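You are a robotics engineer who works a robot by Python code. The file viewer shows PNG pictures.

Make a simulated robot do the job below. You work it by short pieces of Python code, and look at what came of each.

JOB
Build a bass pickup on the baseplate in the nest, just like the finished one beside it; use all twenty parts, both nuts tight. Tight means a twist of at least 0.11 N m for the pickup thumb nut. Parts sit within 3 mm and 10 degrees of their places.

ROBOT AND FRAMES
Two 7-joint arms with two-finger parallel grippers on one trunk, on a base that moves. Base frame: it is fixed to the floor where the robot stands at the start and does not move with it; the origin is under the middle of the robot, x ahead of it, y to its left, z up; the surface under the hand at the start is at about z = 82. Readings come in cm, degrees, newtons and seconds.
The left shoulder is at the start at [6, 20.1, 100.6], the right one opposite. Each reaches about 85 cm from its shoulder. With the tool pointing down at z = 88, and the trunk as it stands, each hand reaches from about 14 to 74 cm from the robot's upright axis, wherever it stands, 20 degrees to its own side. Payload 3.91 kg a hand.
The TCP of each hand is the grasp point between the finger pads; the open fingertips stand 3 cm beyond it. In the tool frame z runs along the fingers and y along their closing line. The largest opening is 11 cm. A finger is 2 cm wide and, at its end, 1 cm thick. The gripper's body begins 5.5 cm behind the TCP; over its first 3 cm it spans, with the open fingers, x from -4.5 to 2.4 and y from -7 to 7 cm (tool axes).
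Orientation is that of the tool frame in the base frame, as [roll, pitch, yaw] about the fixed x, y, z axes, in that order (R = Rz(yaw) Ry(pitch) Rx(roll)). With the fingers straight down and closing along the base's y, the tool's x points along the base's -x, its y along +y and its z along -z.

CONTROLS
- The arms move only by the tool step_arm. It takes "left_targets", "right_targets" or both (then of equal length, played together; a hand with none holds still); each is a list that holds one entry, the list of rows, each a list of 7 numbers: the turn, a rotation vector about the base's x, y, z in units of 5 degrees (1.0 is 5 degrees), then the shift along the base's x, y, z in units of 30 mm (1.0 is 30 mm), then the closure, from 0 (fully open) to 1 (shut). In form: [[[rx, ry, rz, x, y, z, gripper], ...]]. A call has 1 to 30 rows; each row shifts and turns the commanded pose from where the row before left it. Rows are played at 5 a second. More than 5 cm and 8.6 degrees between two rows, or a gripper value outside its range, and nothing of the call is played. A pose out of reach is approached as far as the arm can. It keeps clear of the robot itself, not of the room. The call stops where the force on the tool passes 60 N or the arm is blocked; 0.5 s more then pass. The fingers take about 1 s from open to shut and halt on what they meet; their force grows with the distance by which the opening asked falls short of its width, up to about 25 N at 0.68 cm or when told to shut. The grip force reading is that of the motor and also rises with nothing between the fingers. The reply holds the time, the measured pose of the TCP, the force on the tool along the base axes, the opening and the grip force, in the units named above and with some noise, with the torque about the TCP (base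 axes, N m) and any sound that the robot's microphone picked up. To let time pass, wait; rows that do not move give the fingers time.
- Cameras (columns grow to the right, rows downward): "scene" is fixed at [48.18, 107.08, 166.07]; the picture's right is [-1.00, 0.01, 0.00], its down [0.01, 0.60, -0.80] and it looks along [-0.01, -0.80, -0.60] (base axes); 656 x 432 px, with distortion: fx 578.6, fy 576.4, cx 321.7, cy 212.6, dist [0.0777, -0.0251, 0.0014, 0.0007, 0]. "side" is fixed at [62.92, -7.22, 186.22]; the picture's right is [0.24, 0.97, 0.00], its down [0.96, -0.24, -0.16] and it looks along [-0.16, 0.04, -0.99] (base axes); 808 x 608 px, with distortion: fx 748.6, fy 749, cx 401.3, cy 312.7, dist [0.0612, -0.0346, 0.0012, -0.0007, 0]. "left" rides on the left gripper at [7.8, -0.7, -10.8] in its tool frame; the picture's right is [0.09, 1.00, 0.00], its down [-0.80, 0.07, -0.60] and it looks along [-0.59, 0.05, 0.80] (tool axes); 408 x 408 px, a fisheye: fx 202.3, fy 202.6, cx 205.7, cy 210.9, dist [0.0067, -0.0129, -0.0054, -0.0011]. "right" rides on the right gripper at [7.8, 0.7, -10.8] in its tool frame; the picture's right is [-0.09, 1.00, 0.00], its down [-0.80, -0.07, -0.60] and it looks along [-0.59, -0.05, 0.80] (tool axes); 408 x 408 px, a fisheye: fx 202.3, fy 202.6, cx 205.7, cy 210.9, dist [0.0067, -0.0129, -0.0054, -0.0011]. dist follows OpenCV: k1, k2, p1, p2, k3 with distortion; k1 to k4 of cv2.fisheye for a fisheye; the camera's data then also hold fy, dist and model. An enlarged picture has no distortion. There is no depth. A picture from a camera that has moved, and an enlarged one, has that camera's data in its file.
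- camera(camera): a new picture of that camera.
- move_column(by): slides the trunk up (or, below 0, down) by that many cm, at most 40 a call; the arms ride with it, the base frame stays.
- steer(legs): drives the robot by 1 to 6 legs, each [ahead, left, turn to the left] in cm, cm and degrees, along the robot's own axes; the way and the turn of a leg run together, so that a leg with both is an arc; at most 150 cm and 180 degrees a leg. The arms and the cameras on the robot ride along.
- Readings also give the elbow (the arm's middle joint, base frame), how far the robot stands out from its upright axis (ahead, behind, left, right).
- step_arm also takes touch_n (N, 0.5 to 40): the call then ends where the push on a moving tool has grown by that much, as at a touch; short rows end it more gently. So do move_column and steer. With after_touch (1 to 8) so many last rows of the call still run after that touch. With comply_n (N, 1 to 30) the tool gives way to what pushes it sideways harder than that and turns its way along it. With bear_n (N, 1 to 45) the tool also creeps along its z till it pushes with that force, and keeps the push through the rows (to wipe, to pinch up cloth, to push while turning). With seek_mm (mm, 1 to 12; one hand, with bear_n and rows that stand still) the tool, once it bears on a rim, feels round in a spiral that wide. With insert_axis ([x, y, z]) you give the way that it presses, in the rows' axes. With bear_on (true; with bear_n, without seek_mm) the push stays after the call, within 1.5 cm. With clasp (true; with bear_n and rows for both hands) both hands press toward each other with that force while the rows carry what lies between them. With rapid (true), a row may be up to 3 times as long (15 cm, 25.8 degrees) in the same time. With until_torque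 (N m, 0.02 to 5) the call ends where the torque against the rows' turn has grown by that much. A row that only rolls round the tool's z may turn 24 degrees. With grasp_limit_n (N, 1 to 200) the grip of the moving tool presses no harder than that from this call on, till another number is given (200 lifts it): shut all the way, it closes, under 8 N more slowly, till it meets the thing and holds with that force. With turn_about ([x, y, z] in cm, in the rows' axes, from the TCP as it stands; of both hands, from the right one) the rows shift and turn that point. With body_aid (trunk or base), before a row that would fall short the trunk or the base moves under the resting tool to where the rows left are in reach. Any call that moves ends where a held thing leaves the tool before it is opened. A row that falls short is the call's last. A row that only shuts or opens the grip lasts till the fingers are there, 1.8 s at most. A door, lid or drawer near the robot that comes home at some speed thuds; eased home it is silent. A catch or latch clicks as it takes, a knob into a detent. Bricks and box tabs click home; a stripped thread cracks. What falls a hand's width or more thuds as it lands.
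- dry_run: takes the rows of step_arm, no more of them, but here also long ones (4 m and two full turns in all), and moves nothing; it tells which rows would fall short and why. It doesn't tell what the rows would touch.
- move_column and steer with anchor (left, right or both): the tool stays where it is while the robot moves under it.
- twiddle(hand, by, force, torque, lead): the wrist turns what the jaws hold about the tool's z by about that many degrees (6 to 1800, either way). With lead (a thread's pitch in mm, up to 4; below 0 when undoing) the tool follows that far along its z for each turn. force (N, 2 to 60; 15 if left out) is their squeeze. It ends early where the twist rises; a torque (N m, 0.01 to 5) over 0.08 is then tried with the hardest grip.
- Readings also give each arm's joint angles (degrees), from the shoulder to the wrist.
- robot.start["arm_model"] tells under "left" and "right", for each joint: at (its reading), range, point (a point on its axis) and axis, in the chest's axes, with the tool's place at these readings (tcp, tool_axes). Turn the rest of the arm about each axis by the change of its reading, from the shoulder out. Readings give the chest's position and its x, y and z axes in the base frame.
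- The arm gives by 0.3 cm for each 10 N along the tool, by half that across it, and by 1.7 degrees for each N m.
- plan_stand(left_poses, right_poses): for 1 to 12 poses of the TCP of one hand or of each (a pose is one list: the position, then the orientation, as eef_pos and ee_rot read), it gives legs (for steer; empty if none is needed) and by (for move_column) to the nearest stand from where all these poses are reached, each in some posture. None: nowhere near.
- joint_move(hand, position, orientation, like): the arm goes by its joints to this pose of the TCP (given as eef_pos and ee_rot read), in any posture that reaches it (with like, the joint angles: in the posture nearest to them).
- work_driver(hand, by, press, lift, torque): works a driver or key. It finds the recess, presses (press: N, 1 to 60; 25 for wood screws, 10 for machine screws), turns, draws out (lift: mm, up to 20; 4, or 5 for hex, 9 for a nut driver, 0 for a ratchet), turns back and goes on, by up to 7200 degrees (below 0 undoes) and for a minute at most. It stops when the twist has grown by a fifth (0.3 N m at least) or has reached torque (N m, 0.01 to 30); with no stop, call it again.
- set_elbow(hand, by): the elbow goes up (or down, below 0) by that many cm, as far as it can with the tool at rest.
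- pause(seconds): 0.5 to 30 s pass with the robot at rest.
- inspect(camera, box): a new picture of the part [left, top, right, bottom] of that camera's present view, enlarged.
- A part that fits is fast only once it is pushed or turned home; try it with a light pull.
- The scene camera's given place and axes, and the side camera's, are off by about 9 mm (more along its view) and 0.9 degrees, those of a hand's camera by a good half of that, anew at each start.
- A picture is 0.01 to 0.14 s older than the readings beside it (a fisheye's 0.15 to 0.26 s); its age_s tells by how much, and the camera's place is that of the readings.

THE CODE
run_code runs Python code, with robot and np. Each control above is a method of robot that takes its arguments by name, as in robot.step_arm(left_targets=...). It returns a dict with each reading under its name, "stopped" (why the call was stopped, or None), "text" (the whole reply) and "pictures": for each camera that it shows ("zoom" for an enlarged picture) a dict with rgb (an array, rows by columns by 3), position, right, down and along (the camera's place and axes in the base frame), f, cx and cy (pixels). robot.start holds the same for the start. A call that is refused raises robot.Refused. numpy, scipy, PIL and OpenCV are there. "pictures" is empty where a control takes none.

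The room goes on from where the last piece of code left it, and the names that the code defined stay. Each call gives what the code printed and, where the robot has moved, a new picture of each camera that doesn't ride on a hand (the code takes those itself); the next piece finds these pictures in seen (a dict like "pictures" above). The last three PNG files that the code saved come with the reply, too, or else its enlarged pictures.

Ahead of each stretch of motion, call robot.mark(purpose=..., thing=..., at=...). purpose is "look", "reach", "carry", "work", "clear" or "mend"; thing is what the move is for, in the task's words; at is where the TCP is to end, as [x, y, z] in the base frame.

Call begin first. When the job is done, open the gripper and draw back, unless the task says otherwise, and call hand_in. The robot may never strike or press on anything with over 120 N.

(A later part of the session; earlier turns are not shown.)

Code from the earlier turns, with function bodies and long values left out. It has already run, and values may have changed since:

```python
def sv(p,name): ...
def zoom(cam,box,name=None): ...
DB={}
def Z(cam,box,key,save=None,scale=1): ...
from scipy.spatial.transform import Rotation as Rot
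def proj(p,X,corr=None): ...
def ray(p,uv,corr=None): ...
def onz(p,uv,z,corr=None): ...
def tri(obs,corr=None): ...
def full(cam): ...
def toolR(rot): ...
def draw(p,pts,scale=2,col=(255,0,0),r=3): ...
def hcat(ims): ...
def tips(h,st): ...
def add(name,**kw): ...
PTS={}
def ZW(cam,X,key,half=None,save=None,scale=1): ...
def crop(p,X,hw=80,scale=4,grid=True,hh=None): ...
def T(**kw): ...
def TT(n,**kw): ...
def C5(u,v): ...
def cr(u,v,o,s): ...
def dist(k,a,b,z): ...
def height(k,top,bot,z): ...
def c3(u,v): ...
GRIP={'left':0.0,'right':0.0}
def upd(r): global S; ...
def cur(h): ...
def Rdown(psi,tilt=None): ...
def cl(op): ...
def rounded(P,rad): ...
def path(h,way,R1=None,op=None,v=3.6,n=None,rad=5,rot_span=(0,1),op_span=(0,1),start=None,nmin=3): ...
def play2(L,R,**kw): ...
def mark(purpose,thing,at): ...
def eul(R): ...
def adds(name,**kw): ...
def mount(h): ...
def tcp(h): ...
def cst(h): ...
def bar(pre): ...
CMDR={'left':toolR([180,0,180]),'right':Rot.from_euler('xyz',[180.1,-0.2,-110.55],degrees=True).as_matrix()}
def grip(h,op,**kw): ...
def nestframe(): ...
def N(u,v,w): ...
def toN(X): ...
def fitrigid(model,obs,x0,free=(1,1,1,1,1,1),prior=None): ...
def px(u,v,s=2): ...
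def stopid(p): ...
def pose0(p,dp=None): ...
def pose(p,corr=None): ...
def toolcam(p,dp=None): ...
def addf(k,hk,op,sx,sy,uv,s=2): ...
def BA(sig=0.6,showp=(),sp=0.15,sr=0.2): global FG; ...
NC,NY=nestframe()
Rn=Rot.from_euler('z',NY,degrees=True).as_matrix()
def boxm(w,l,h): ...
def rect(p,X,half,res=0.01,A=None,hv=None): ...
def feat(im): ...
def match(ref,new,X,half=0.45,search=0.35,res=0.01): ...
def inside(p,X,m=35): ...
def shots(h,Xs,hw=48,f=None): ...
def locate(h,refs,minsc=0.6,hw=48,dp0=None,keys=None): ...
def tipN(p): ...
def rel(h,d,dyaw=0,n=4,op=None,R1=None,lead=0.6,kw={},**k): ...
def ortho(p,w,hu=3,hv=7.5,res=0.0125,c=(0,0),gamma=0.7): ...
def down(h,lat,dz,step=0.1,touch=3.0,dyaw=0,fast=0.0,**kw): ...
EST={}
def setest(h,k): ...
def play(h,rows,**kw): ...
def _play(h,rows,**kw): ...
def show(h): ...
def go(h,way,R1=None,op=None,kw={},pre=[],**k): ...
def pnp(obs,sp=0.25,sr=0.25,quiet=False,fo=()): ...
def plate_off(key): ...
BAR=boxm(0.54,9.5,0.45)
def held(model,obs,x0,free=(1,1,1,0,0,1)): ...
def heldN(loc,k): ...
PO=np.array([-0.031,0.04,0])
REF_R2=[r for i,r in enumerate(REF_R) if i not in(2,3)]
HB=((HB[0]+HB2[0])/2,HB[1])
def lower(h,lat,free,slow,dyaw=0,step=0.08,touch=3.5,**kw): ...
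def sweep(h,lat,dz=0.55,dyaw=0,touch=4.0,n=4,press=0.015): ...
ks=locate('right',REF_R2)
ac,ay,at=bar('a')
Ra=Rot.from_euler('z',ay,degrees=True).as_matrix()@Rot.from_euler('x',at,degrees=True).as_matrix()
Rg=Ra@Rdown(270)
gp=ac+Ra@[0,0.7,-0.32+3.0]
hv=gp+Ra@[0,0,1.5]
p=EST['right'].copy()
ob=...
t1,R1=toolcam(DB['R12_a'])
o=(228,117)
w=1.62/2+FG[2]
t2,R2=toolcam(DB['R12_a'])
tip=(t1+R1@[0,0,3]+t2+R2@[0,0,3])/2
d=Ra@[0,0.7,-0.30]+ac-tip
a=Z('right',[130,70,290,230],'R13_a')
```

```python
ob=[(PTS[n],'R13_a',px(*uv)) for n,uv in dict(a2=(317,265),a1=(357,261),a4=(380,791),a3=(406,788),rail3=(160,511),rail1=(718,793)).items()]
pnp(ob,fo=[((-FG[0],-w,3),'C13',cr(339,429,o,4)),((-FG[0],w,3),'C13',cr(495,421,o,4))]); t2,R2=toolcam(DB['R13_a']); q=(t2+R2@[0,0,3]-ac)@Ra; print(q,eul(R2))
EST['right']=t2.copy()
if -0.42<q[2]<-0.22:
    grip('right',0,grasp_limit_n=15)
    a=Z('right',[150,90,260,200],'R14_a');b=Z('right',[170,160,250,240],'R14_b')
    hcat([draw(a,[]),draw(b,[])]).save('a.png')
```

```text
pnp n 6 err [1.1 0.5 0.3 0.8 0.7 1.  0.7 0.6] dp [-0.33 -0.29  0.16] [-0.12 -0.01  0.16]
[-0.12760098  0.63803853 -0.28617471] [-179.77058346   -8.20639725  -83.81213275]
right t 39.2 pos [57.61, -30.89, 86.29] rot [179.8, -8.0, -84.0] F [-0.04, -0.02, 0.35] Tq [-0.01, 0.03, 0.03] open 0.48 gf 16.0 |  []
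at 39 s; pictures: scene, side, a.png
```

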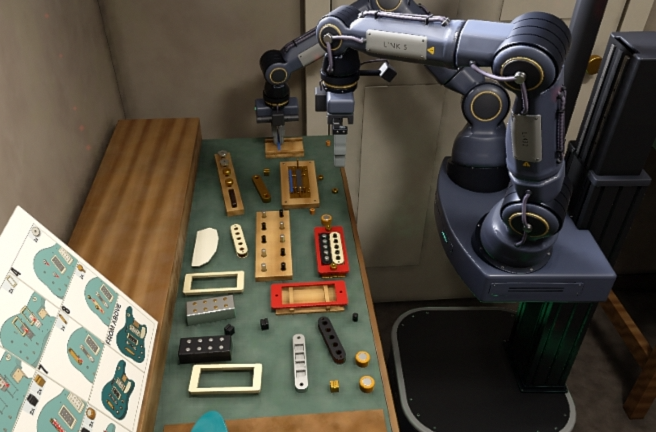

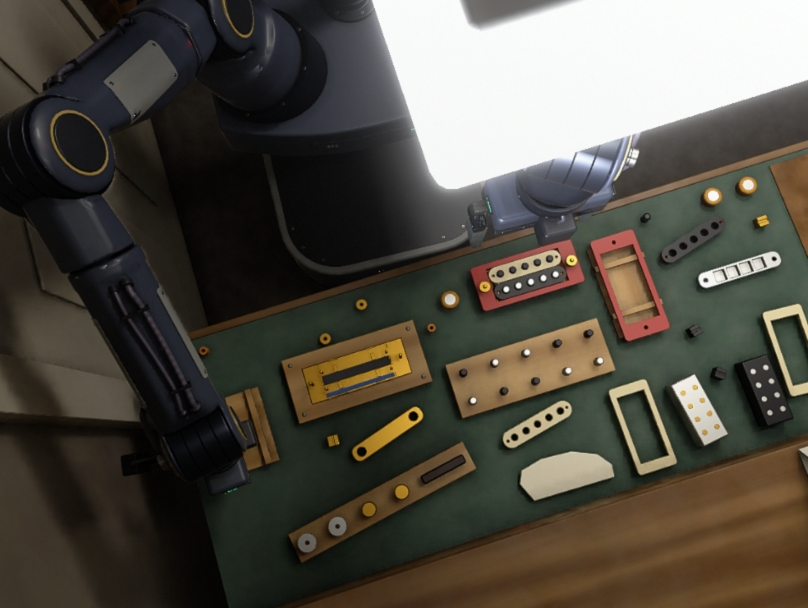

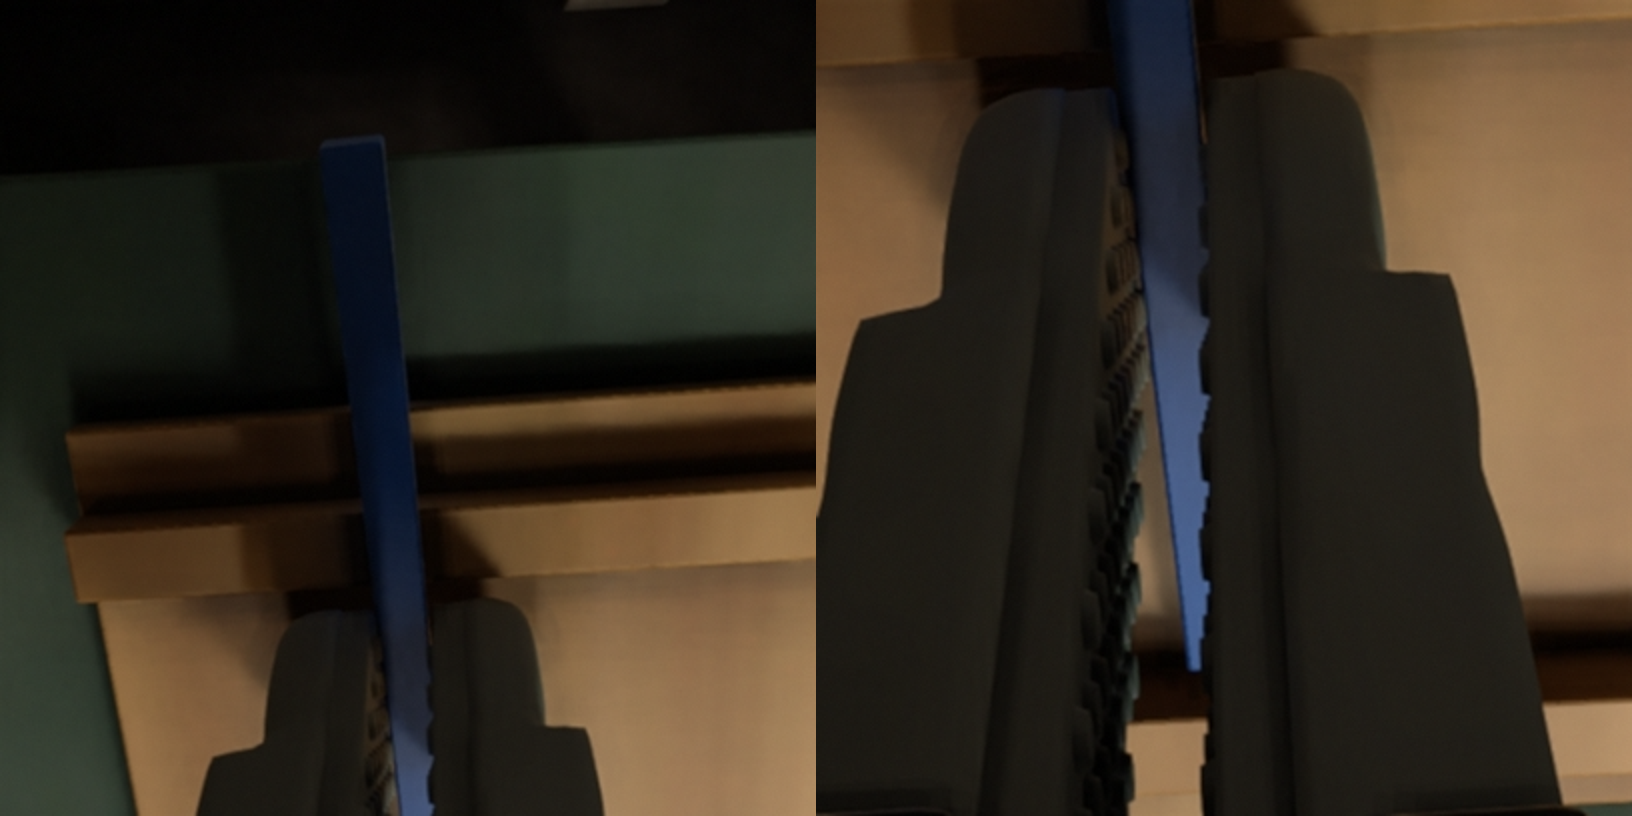

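```python
HB=held(BAR,[('2','R14_a',px(320,149)),('1','R14_a',px(384,141)),('4','R14_b',px(372,671))],[*ac[:2],ac[2]-.22,at,0,ay])
p=EST['right'].copy(); hv=N(-2.04,PO[1]+HB[0][0],1.3+3)
mark('carry','second blue spacer bar',N(-2.04,PO[1]+HB[0][0],3.15))
go('right',[p+[0,0.3,4.9],[hv[0],hv[1],p[2]+4.9],hv],Rdown(270+NY),rad=3,v=3.2,rot_span=(0.15,0.7))
ks=locate('right',REF_R2); print(tipN(DB[ks[0]]),heldN(HB,ks[0]))
a=Z('right',[150,90,260,200],'R15_a');ZW('scene',N(0,0,1),'C15')
hcat([draw(a,[PTS[k]+Rn@PO for k in('pn1','pn2','stA')]),crop(DB['C15'],N(-1,0,1),100,4)]).save('a.png')
```

```text
held: in tool [ 6.990e-01 -1.000e-03  2.796e+00] err 0.27 world [ 57.55 -31.84  83.72  -8.41   0.     6.21]
right t 42.2 pos [49.54, -11.47, 87.63] rot [179.6, 0.2, -86.4] F [0.0, -0.4, 0.0] Tq [-0.02, 0.0, 0.03] open 0.44 gf 16.0 |  []
pnp n 6 err [0.1 0.1 0.3 0.1 0.5 0.5] dp [ 0.03 -0.02 -0.08] [-0.07  0.08  0.02]
scores [0.82, 0.93, 0.94, 0.99, 0.8, 0.92]
(array([-2.06938991,  0.73213571,  1.29390957]), array([179.73590616,   0.46533853, -86.40407008])) (array([-2.06996044,  0.03151434,  1.49204731]), array([-0.13549403,  0.11399158, -0.15407679]))
crop origin 253 118 scale 4
at 42 s; pictures: scene, side, a.png
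```

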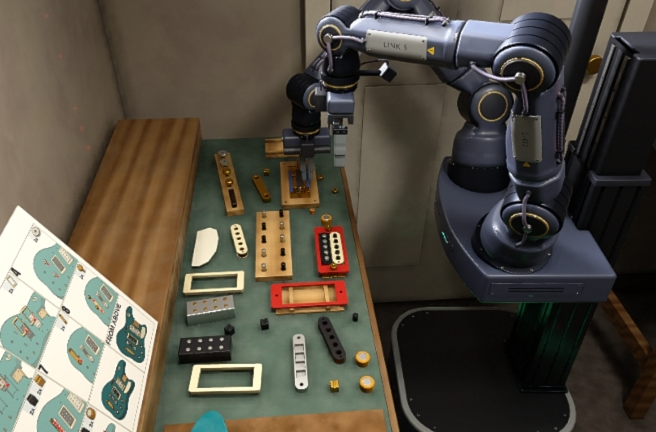

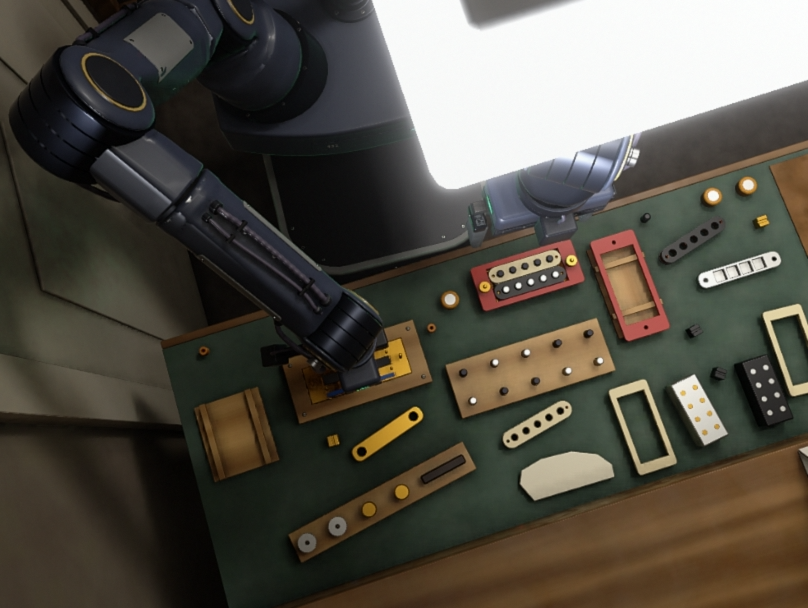

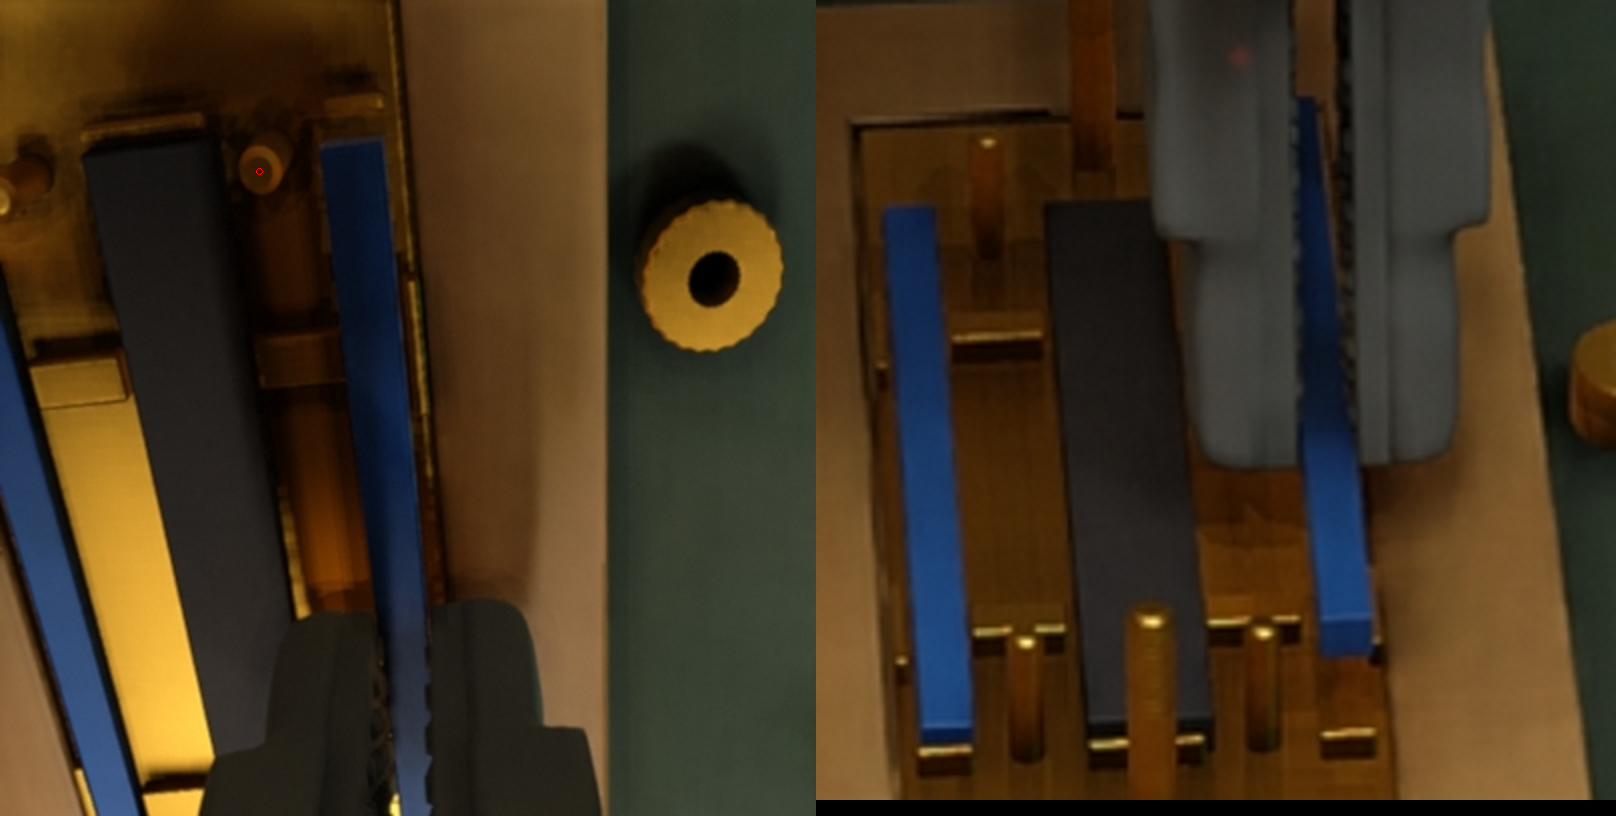

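```python
o=(253,118)
x,e=fitrigid(BAR,[('2','R15_a',px(320,149)),('1','R15_a',px(384,141)),('4','C15',cr(506,621,o,4)),('3','C15',cr(554,619,o,4)),('1','C15',cr(499,97,o,4))],[*N(-2,0,1.5),0,0,NY],(1,1,1,1,0,1)); print(toN(x[:3]),x[3:]-[0,0,NY],e)
t,R=toolcam(DB['R15_a']); HB2=((x[:3]-t)@R,R.T@toolR(x[3:])); HB=((HB[0]+HB2[0])/2,HB[1])
c,ang=heldN(HB,'R15_a'); print(c,ang)
lower('right',Rn@[0.7*(-2.04-c[0]),0.7*(0.045-c[1]),0],c[2]-0.225-0.5,0.8)
ks=locate('right',REF_R2); print(tipN(DB[ks[0]]),heldN(HB,ks[0]))
a=Z('right',[150,90,260,200],'R16_a');ZW('scene',N(0,0,1),'C16')
hcat([draw(a,[PTS[k]+Rn@PO for k in('pn1','pn2','stA')]),crop(DB['C16'],N(-1,0,.5),100,4)]).save('a.png')
```

```text
[-2.06442025  0.0378331   1.38038646] [-0.59321473  0.         -0.13690191] 0.4663442149185743
[-2.06719034  0.03467372  1.43621689] [-0.13549403  0.11399158 -0.15407679]
right t 44.5 pos [49.68, -11.56, 86.37] rot [179.6, 0.3, -86.4] F [0.1, -0.8, 1.3] Tq [0.05, 0.0, -0.05] open 0.44 gf 15.5 | stopped in row 9 (right hand): the force on the tool changed by as much as  []
pnp n 6 err [0.3 0.  0.4 0.1 0.6 0.5] dp [-0.02 -0.04 -0.11] [ 0.09 -0.08 -0.02]
scores [0.83, 0.94, 0.94, 0.99, 0.79, 0.95]
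(array([-2.02857293,  0.71062087,  0.03359801]), array([179.79759042,   0.51824025, -86.39026712])) (array([-2.02636506,  0.0130288 ,  0.17526615]), array([-0.08263651,  0.05227166, -0.14072659]))
crop origin 253 128 scale 4
at 45 s; pictures: scene, side, a.png
```

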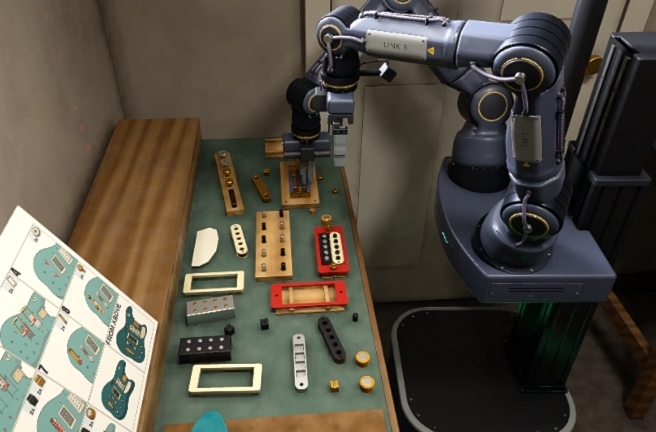

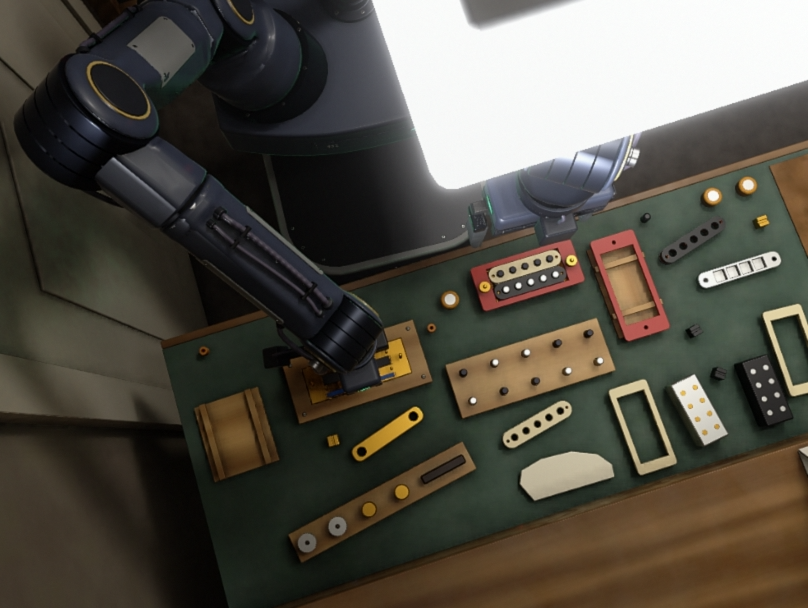

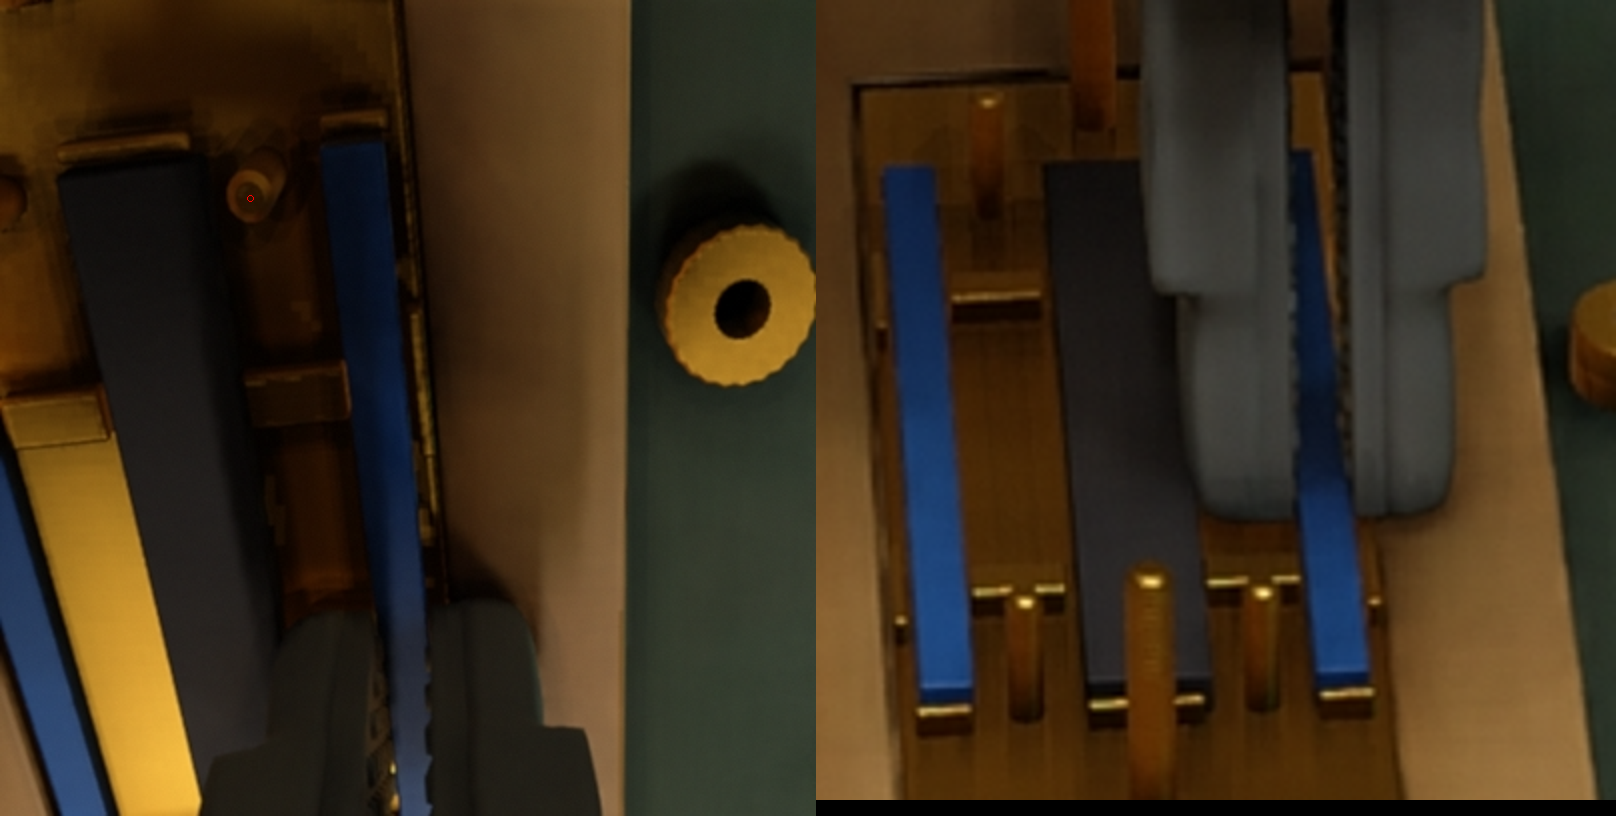

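```python
setest('right',ks[0]); p=EST['right'].copy()
mark('clear','second blue spacer bar',p+[0,0,4])
d=Rn@[-0.09,0,0]
play('right',[[0,0,0,d[0]/3,d[1]/3,0.02/3,cl(0.88)],[0,0,0,0,0,0,cl(0.88)]])
def play2(L,R,**kw):
    n=max(len(L),len(R)); L=L+[[0]*6+[L[-1][6]]]*(n-len(L)); R=R+[[0]*6+[R[-1][6]]]*(n-len(R))
    r=upd(robot.step_arm(left_targets=[L],right_targets=[R],**kw))
    for h,rows in(('left',L),('right',R)):
        GRIP[h]=rows[-1][6]; show(h)
        for w in rows:
            CMDR[h]=Rot.from_rotvec(np.radians(np.array(w[:3])*5)).as_matrix()@CMDR[h]; EST[h]=EST[h]+np.array(w[3:6])*3
    return r
def Rz(a): return Rot.from_euler('z',a,degrees=True).as_matrix()
def bob(pre):
    a,b=PTS[pre+'1'],PTS[pre+'2']; d=b-a; return (a+b)/2,np.degrees(np.arctan2(-d[0],d[1])),np.linalg.norm(d)
kc,ky,kl=bob('BB'); print(kc,ky,kl,bob('CB'))
EST['left']=toolcam(DB['L0_nest'])[0]
hvL=kc+Rz(ky)@[0.35,0,1.5+3]
hvR=PTS['V1']+Rn@[0,-0.3,7.0]
p=EST['right'].copy()
Rr=path('right',[p+[0,0,5.5],[hvR[0],hvR[1],p[2]+5.5],hvR],Rdown(270+NY),op=2.6,op_span=(0.35,0.6),start=(p,CMDR['right']),rad=3,v=3.0)
Ll=path('left',[hvL+[-0.3,-3,9],hvL],Rdown(180+ky),start=(EST['left'],CMDR['left']),rad=8,v=3.6,rot_span=(0,0.8))
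print(len(Ll),len(Rr))
mark('reach','black bobbin',kc+Rz(ky)@[0.35,0,1.85])
play2(Ll,Rr)
a=Z('left',[105,130,215,240],'L1_a');b=Z('left',[205,130,315,240],'L1_b')
hcat([draw(a,[PTS['BB1'],PTS['BB2']]),draw(b,[PTS['BB1'],PTS['BB2']])]).save('a.png')
ZW('side',NC,'S17'); ortho(DB['S17'],0.4,res=0.0125).save('b.png'); print(plate_off('S17'))
```

```text
right t 45.3 pos [49.64, -11.56, 86.38] rot [-180.0, 0.2, -86.3] F [-0.6, -0.6, 0.2] Tq [0.0, -0.02, -0.04] open 0.94 gf 0.1 |  []
[44.82556899 38.05594887 83.53948826] 19.005472644357567 9.201881846244234 (array([64.34650739, 10.14090028, 83.54267068]), np.float64(15.596789778777152), np.float64(9.223394803122376))
16 14
left t 49.7 pos [45.11, 38.29, 88.11] rot [-179.9, -0.1, -161.0] F [-0.6, -0.2, 0.3] Tq [0.01, -0.01, 0.03] open 11.02 gf 0.0 |  []
right t 49.7 pos [43.93, -32.23, 90.27] rot [-179.9, 0.2, -86.3] F [-0.2, 0.0, 0.5] Tq [0.0, -0.02, 0.0] open 2.62 gf 0.1 |  []
[[0.045 0.031 0.966]
 [0.045 0.041 0.978]
 [0.044 0.032 0.979]
 [0.046 0.033 0.964]
 [0.045 0.041 0.975]
 [0.046 0.04  0.983]]
at 50 s; pictures: scene, side, a.png, b.png
```

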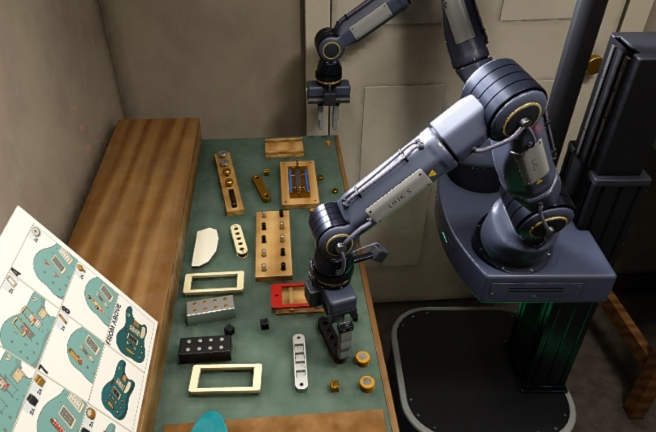

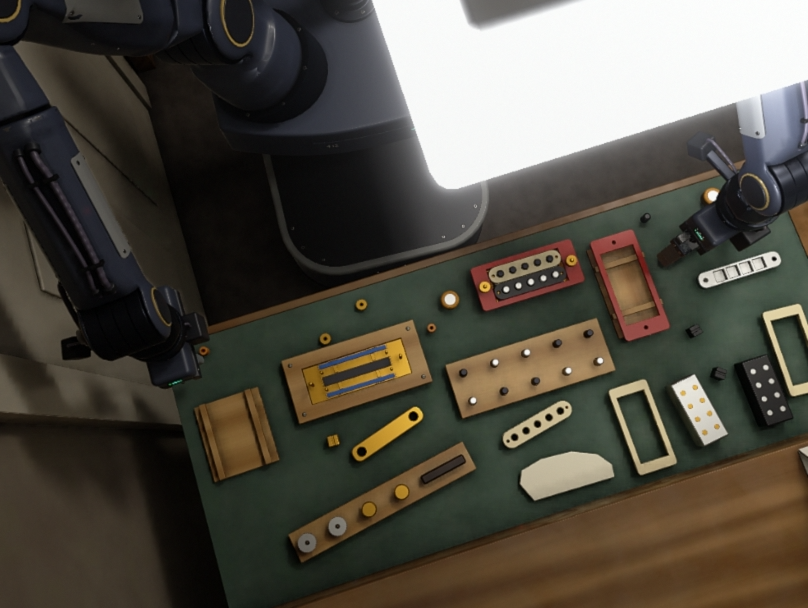

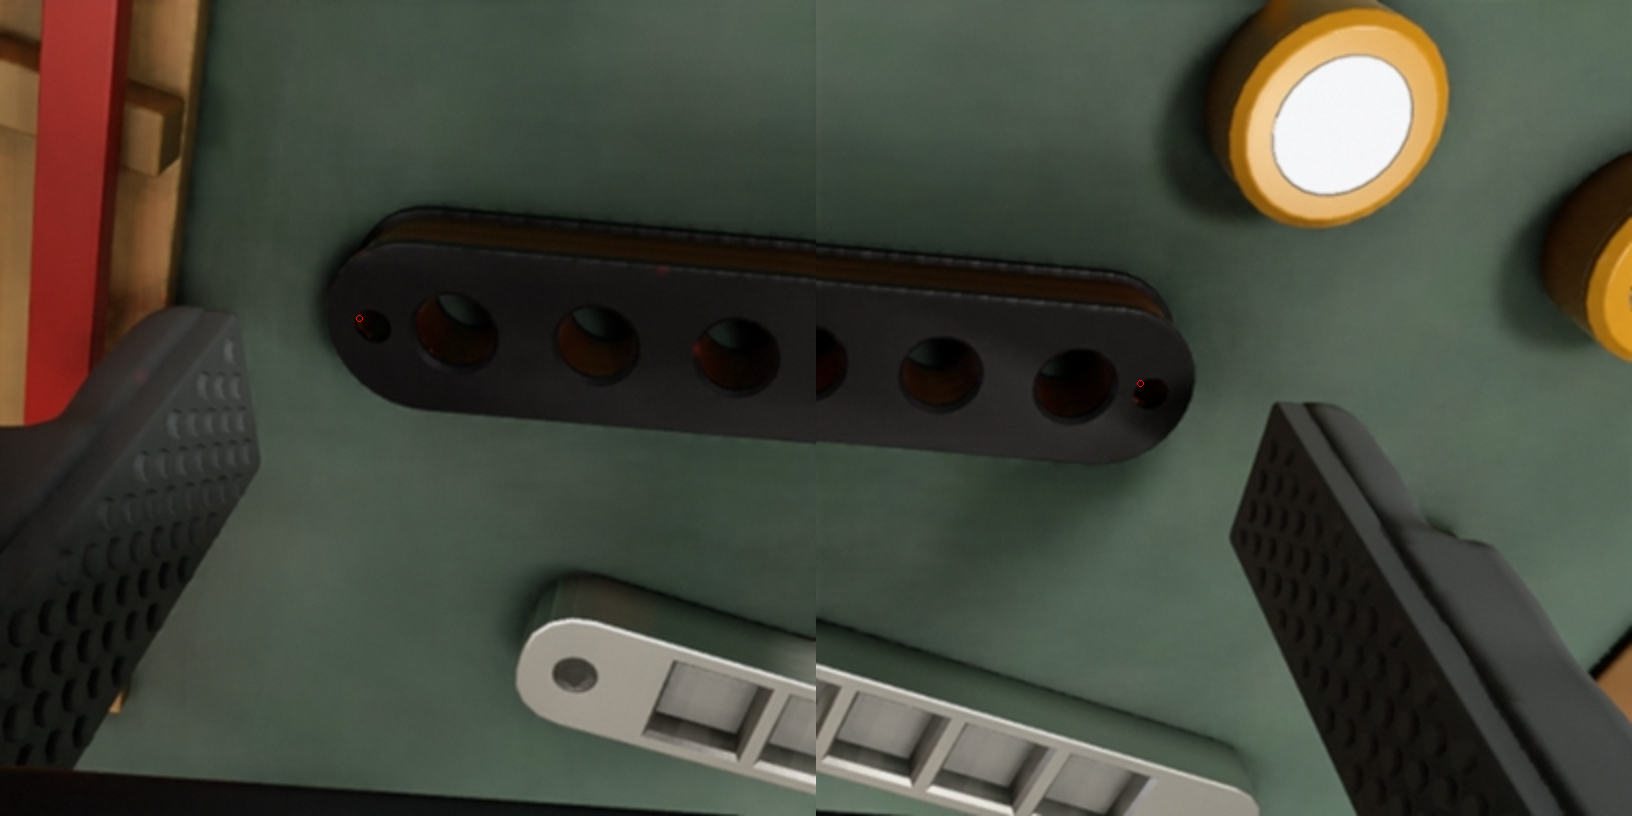

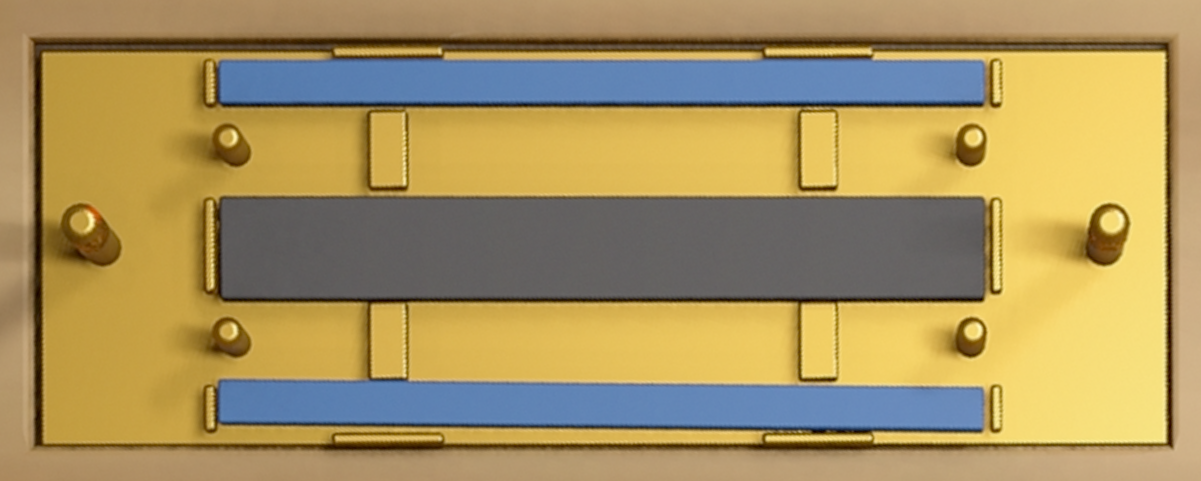

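```python
PO=np.array([0.045,0.036,0])
pnp([(PTS['BB1'],'L1_a',px(371,325)),(PTS['BB2'],'L1_b',px(334,393)),(PTS['K2'],'L1_b',px(526,125))])
t,R=toolcam(DB['L1_a']); tip=t+R@[0,0,3]; print((tip-kc)@Rz(ky),eul(R)); setest('left','L1_a')
d=kc+Rz(ky)@[0.35,0,-1.15]-tip; print(d)
rel('left',d*[0.85,0.85,0.97],n=5,lead=0.4)
a=Z('left',[105,130,215,240],'L2_a');b=Z('left',[205,130,315,240],'L2_b')
hcat([draw(a,[PTS['BB1'],PTS['BB2']]),draw(b,[PTS['BB1'],PTS['BB2']])]).save('a.png')
```

```text
pnp n 3 err [0.2 0.2 0. ] dp [-0.13 -0.02  0.2 ] [-0.03 -0.15 -0.03]
[ 0.18222091 -0.00761746  1.65079683] [-179.8134029     0.21546348 -160.93785378]
[ 0.15615234  0.0618409  -2.80079683]
left t 51.1 pos [45.24, 38.33, 85.34] rot [-179.9, -0.2, -161.0] F [0.3, -0.5, 0.8] Tq [0.0, 0.03, 0.01] open 11.02 gf 0.1 |  []
at 51 s; pictures: scene, side, a.png
```

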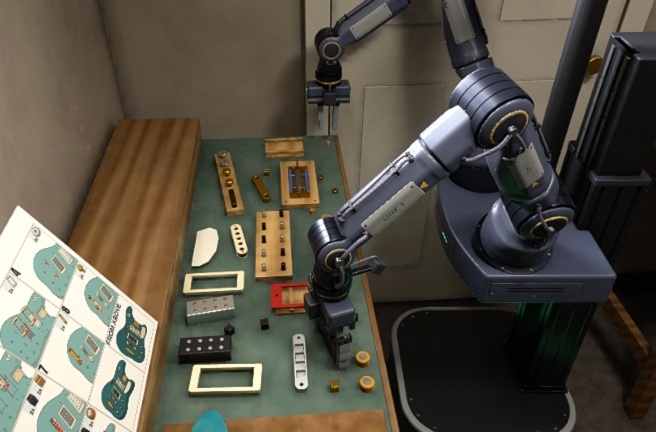

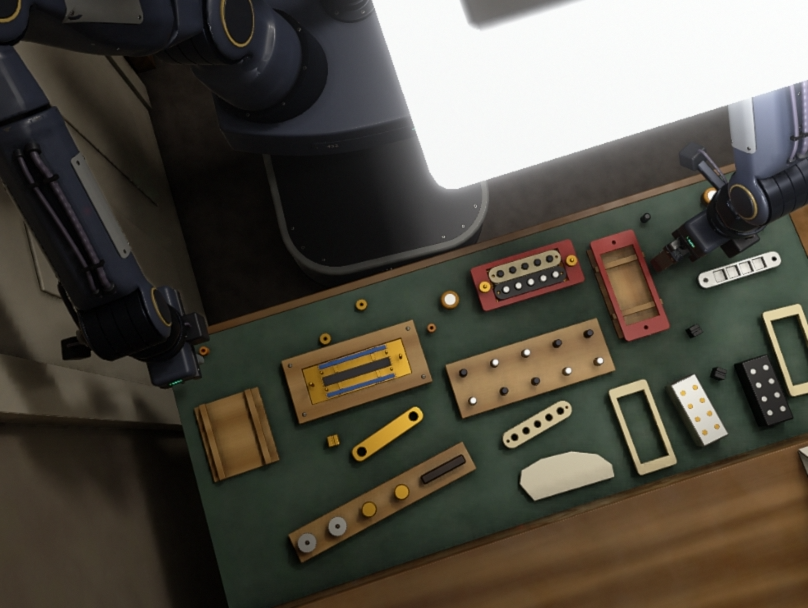

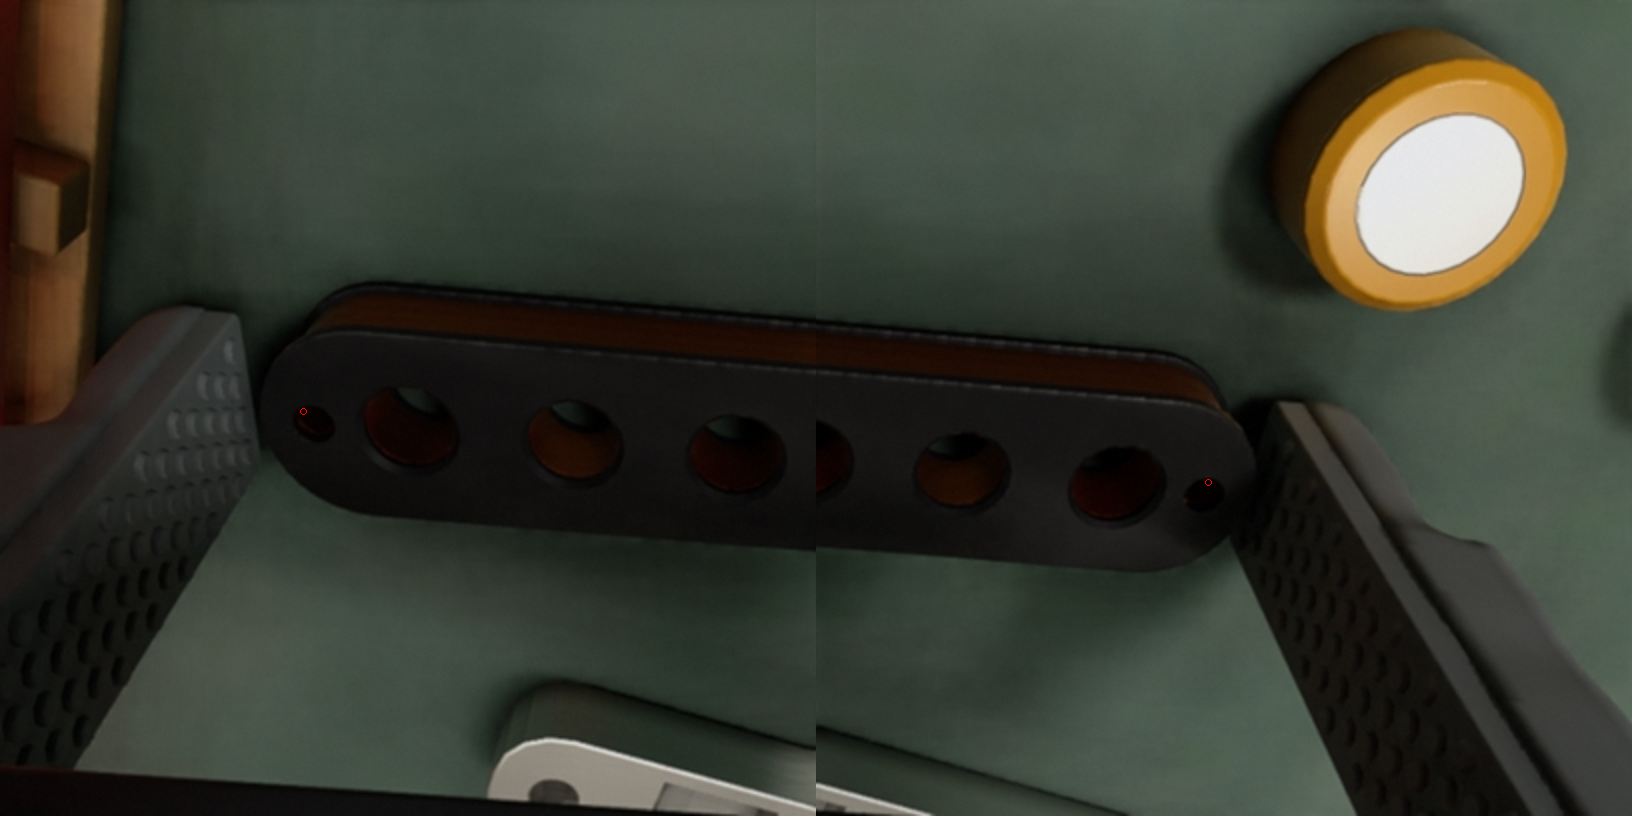

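```python
pnp([(PTS['BB1'],'L2_a',px(313,423)),(PTS['BB2'],'L2_b',px(388,494)),(PTS['K2'],'L2_b',px(624,194))])
t,R=toolcam(DB['L2_a']); tip=t+R@[0,0,3]; q=(tip-kc)@Rz(ky); print(q,eul(R)); setest('left','L2_a')
assert 0.2<q[0]<0.55 and -1.33<q[2]<-0.9
grip('left',0,grasp_limit_n=22)
p=EST['left'].copy(); hv=N(1.19+PO[0]+q[0],PO[1],3.3+3)
mark('carry','black bobbin',N(1.19+PO[0]+q[0],PO[1],0.65+3))
rows=path('left',[p+[0,0,6.5],[hv[0],hv[1],p[2]+6.8],hv],Rdown(180+NY),start=(p,CMDR['left']),rad=5,v=3.8,rot_span=(0.15,0.8))
print(len(rows),robot.dry_run(left_targets=[rows])['text'])
play('left',rows)
a=Z('left',[105,110,225,230],'L3_a');b=Z('left',[195,120,315,240],'L3_b')
NP=[PTS[k]+Rn@PO for k in ['pn1','pn2','pn3','pn4','stA','stB']]+[PTS[k] for k in['S1','S2','S3','S4','N1','N2']]
hcat([draw(a,NP),draw(b,NP)]).save('a.png')
ZW('scene',N(0,0,2),'C17'); crop(DB['C17'],N(0,0,2),140,3).save('b.png')
```

```text
pnp n 3 err [0.1 0.3 0.1] dp [-0.08  0.    0.09] [-0.18 -0.1   0.13]
[ 0.27720529 -0.0547248  -1.08898771] [-1.79898173e+02  9.51512961e-03 -1.60951482e+02]
left t 52.1 pos [45.25, 38.27, 85.21] rot [-179.9, -0.5, -161.1] F [0.19, 0.24, -0.2] Tq [-0.03, -0.01, -0.01] open 10.25 gf 22.0 |  []
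23 every row is in reach
left t 57.8 pos [53.26, -11.47, 89.44] rot [179.9, -0.2, -176.0] F [-0.1, 0.2, 0.3] Tq [0.01, 0.0, -0.01] open 10.29 gf 22.7 |  []
crop origin 188 77 scale 3
at 58 s; pictures: scene, side, a.png, b.png
```

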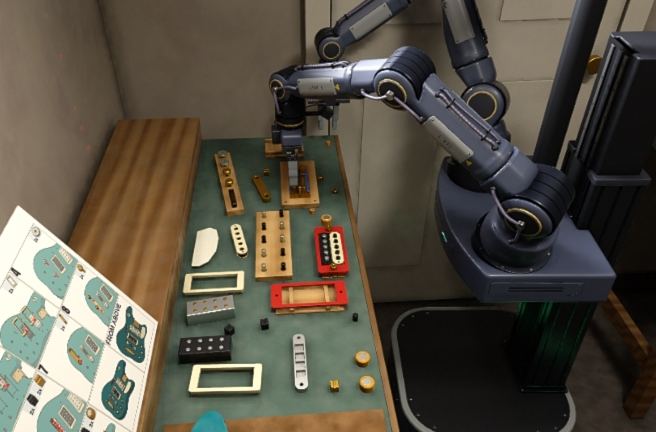

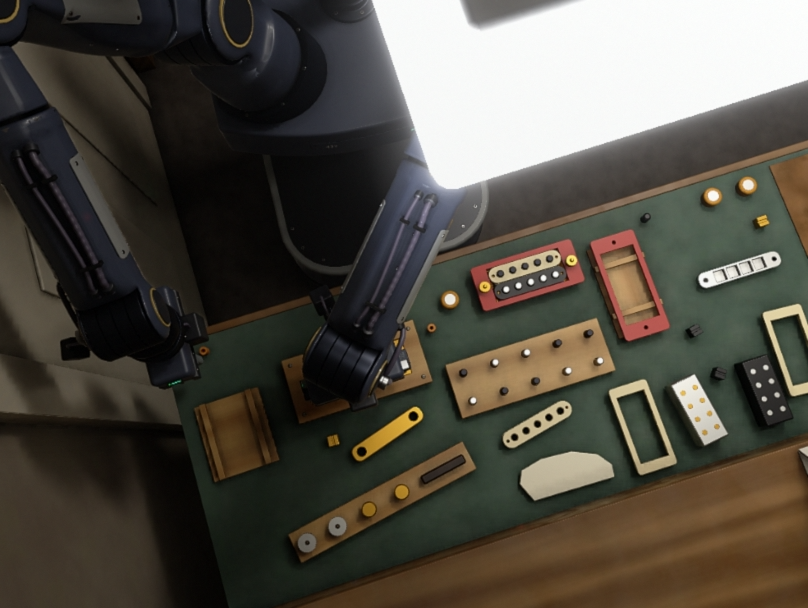

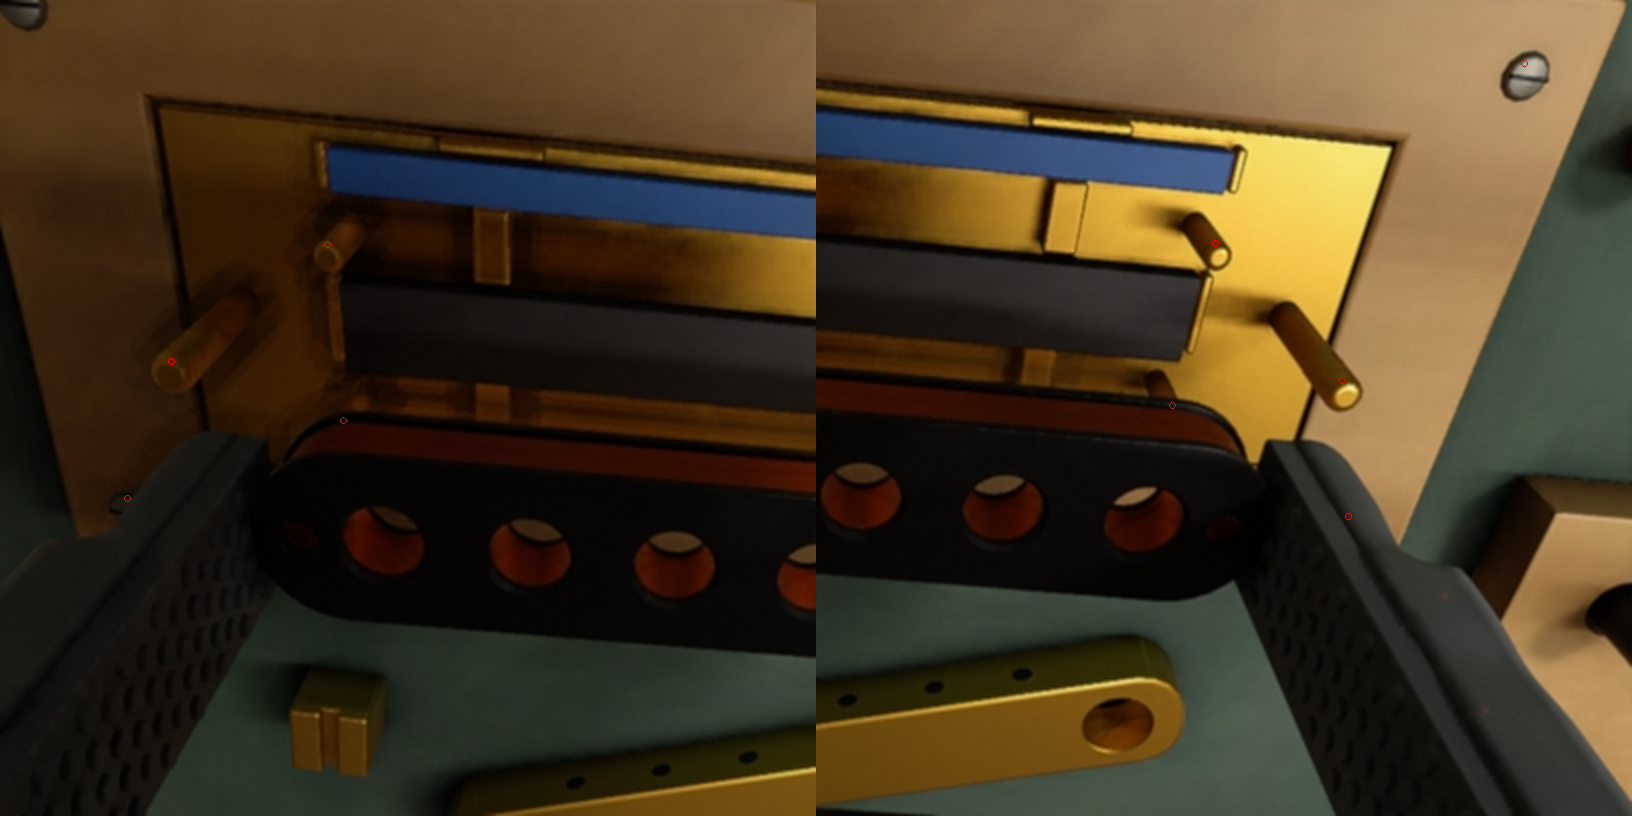

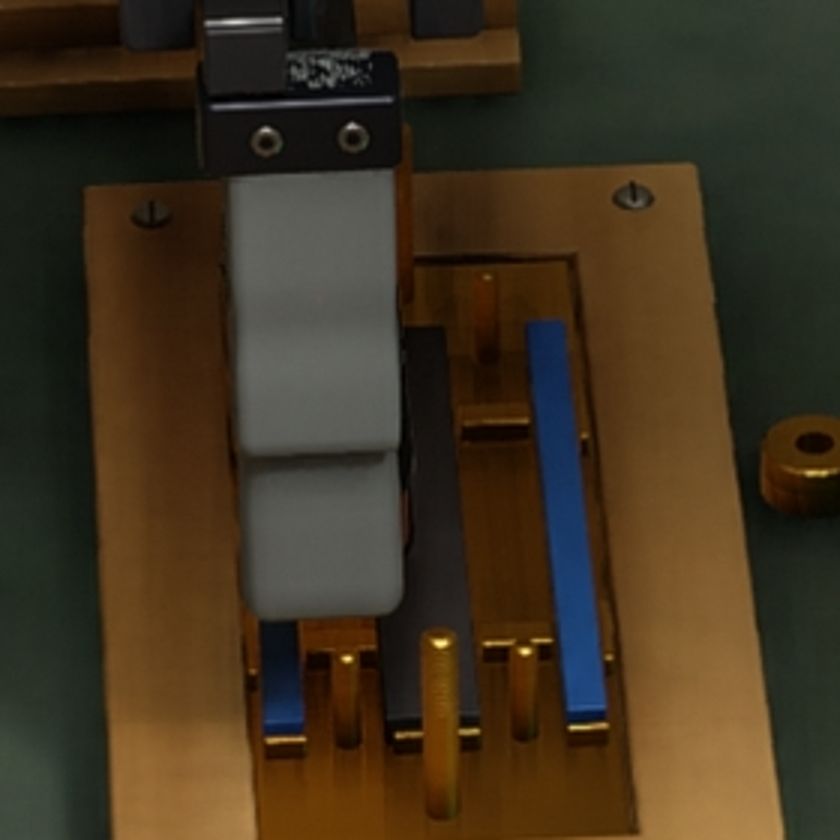

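```python
def bright(p,g=0.55):
    q=dict(p); q['rgb']=np.clip(255*(p['rgb']/255.)**g,0,255); return q
f=full('left')
ks=[]
for k,box in dict(L3_c=[115,150,195,230],L3_d=[225,160,305,240],L3_e=[95,85,185,175],L3_f=[245,95,335,185],L3_g=[140,55,250,165]).items(): Z('left',box,k)
hcat([draw(bright(DB['L3_c']),NP),draw(bright(DB['L3_d']),NP)]).save('a.png')
hcat([draw(bright(DB['L3_e'],.7),NP+[PTS['V2']]),draw(bright(DB['L3_f'],.7),NP+[PTS['V2']])]).save('b.png')
draw(DB['L3_g'],NP,2).save('c.png')
```

```text
at 58 s; pictures: a.png, b.png, c.png
```

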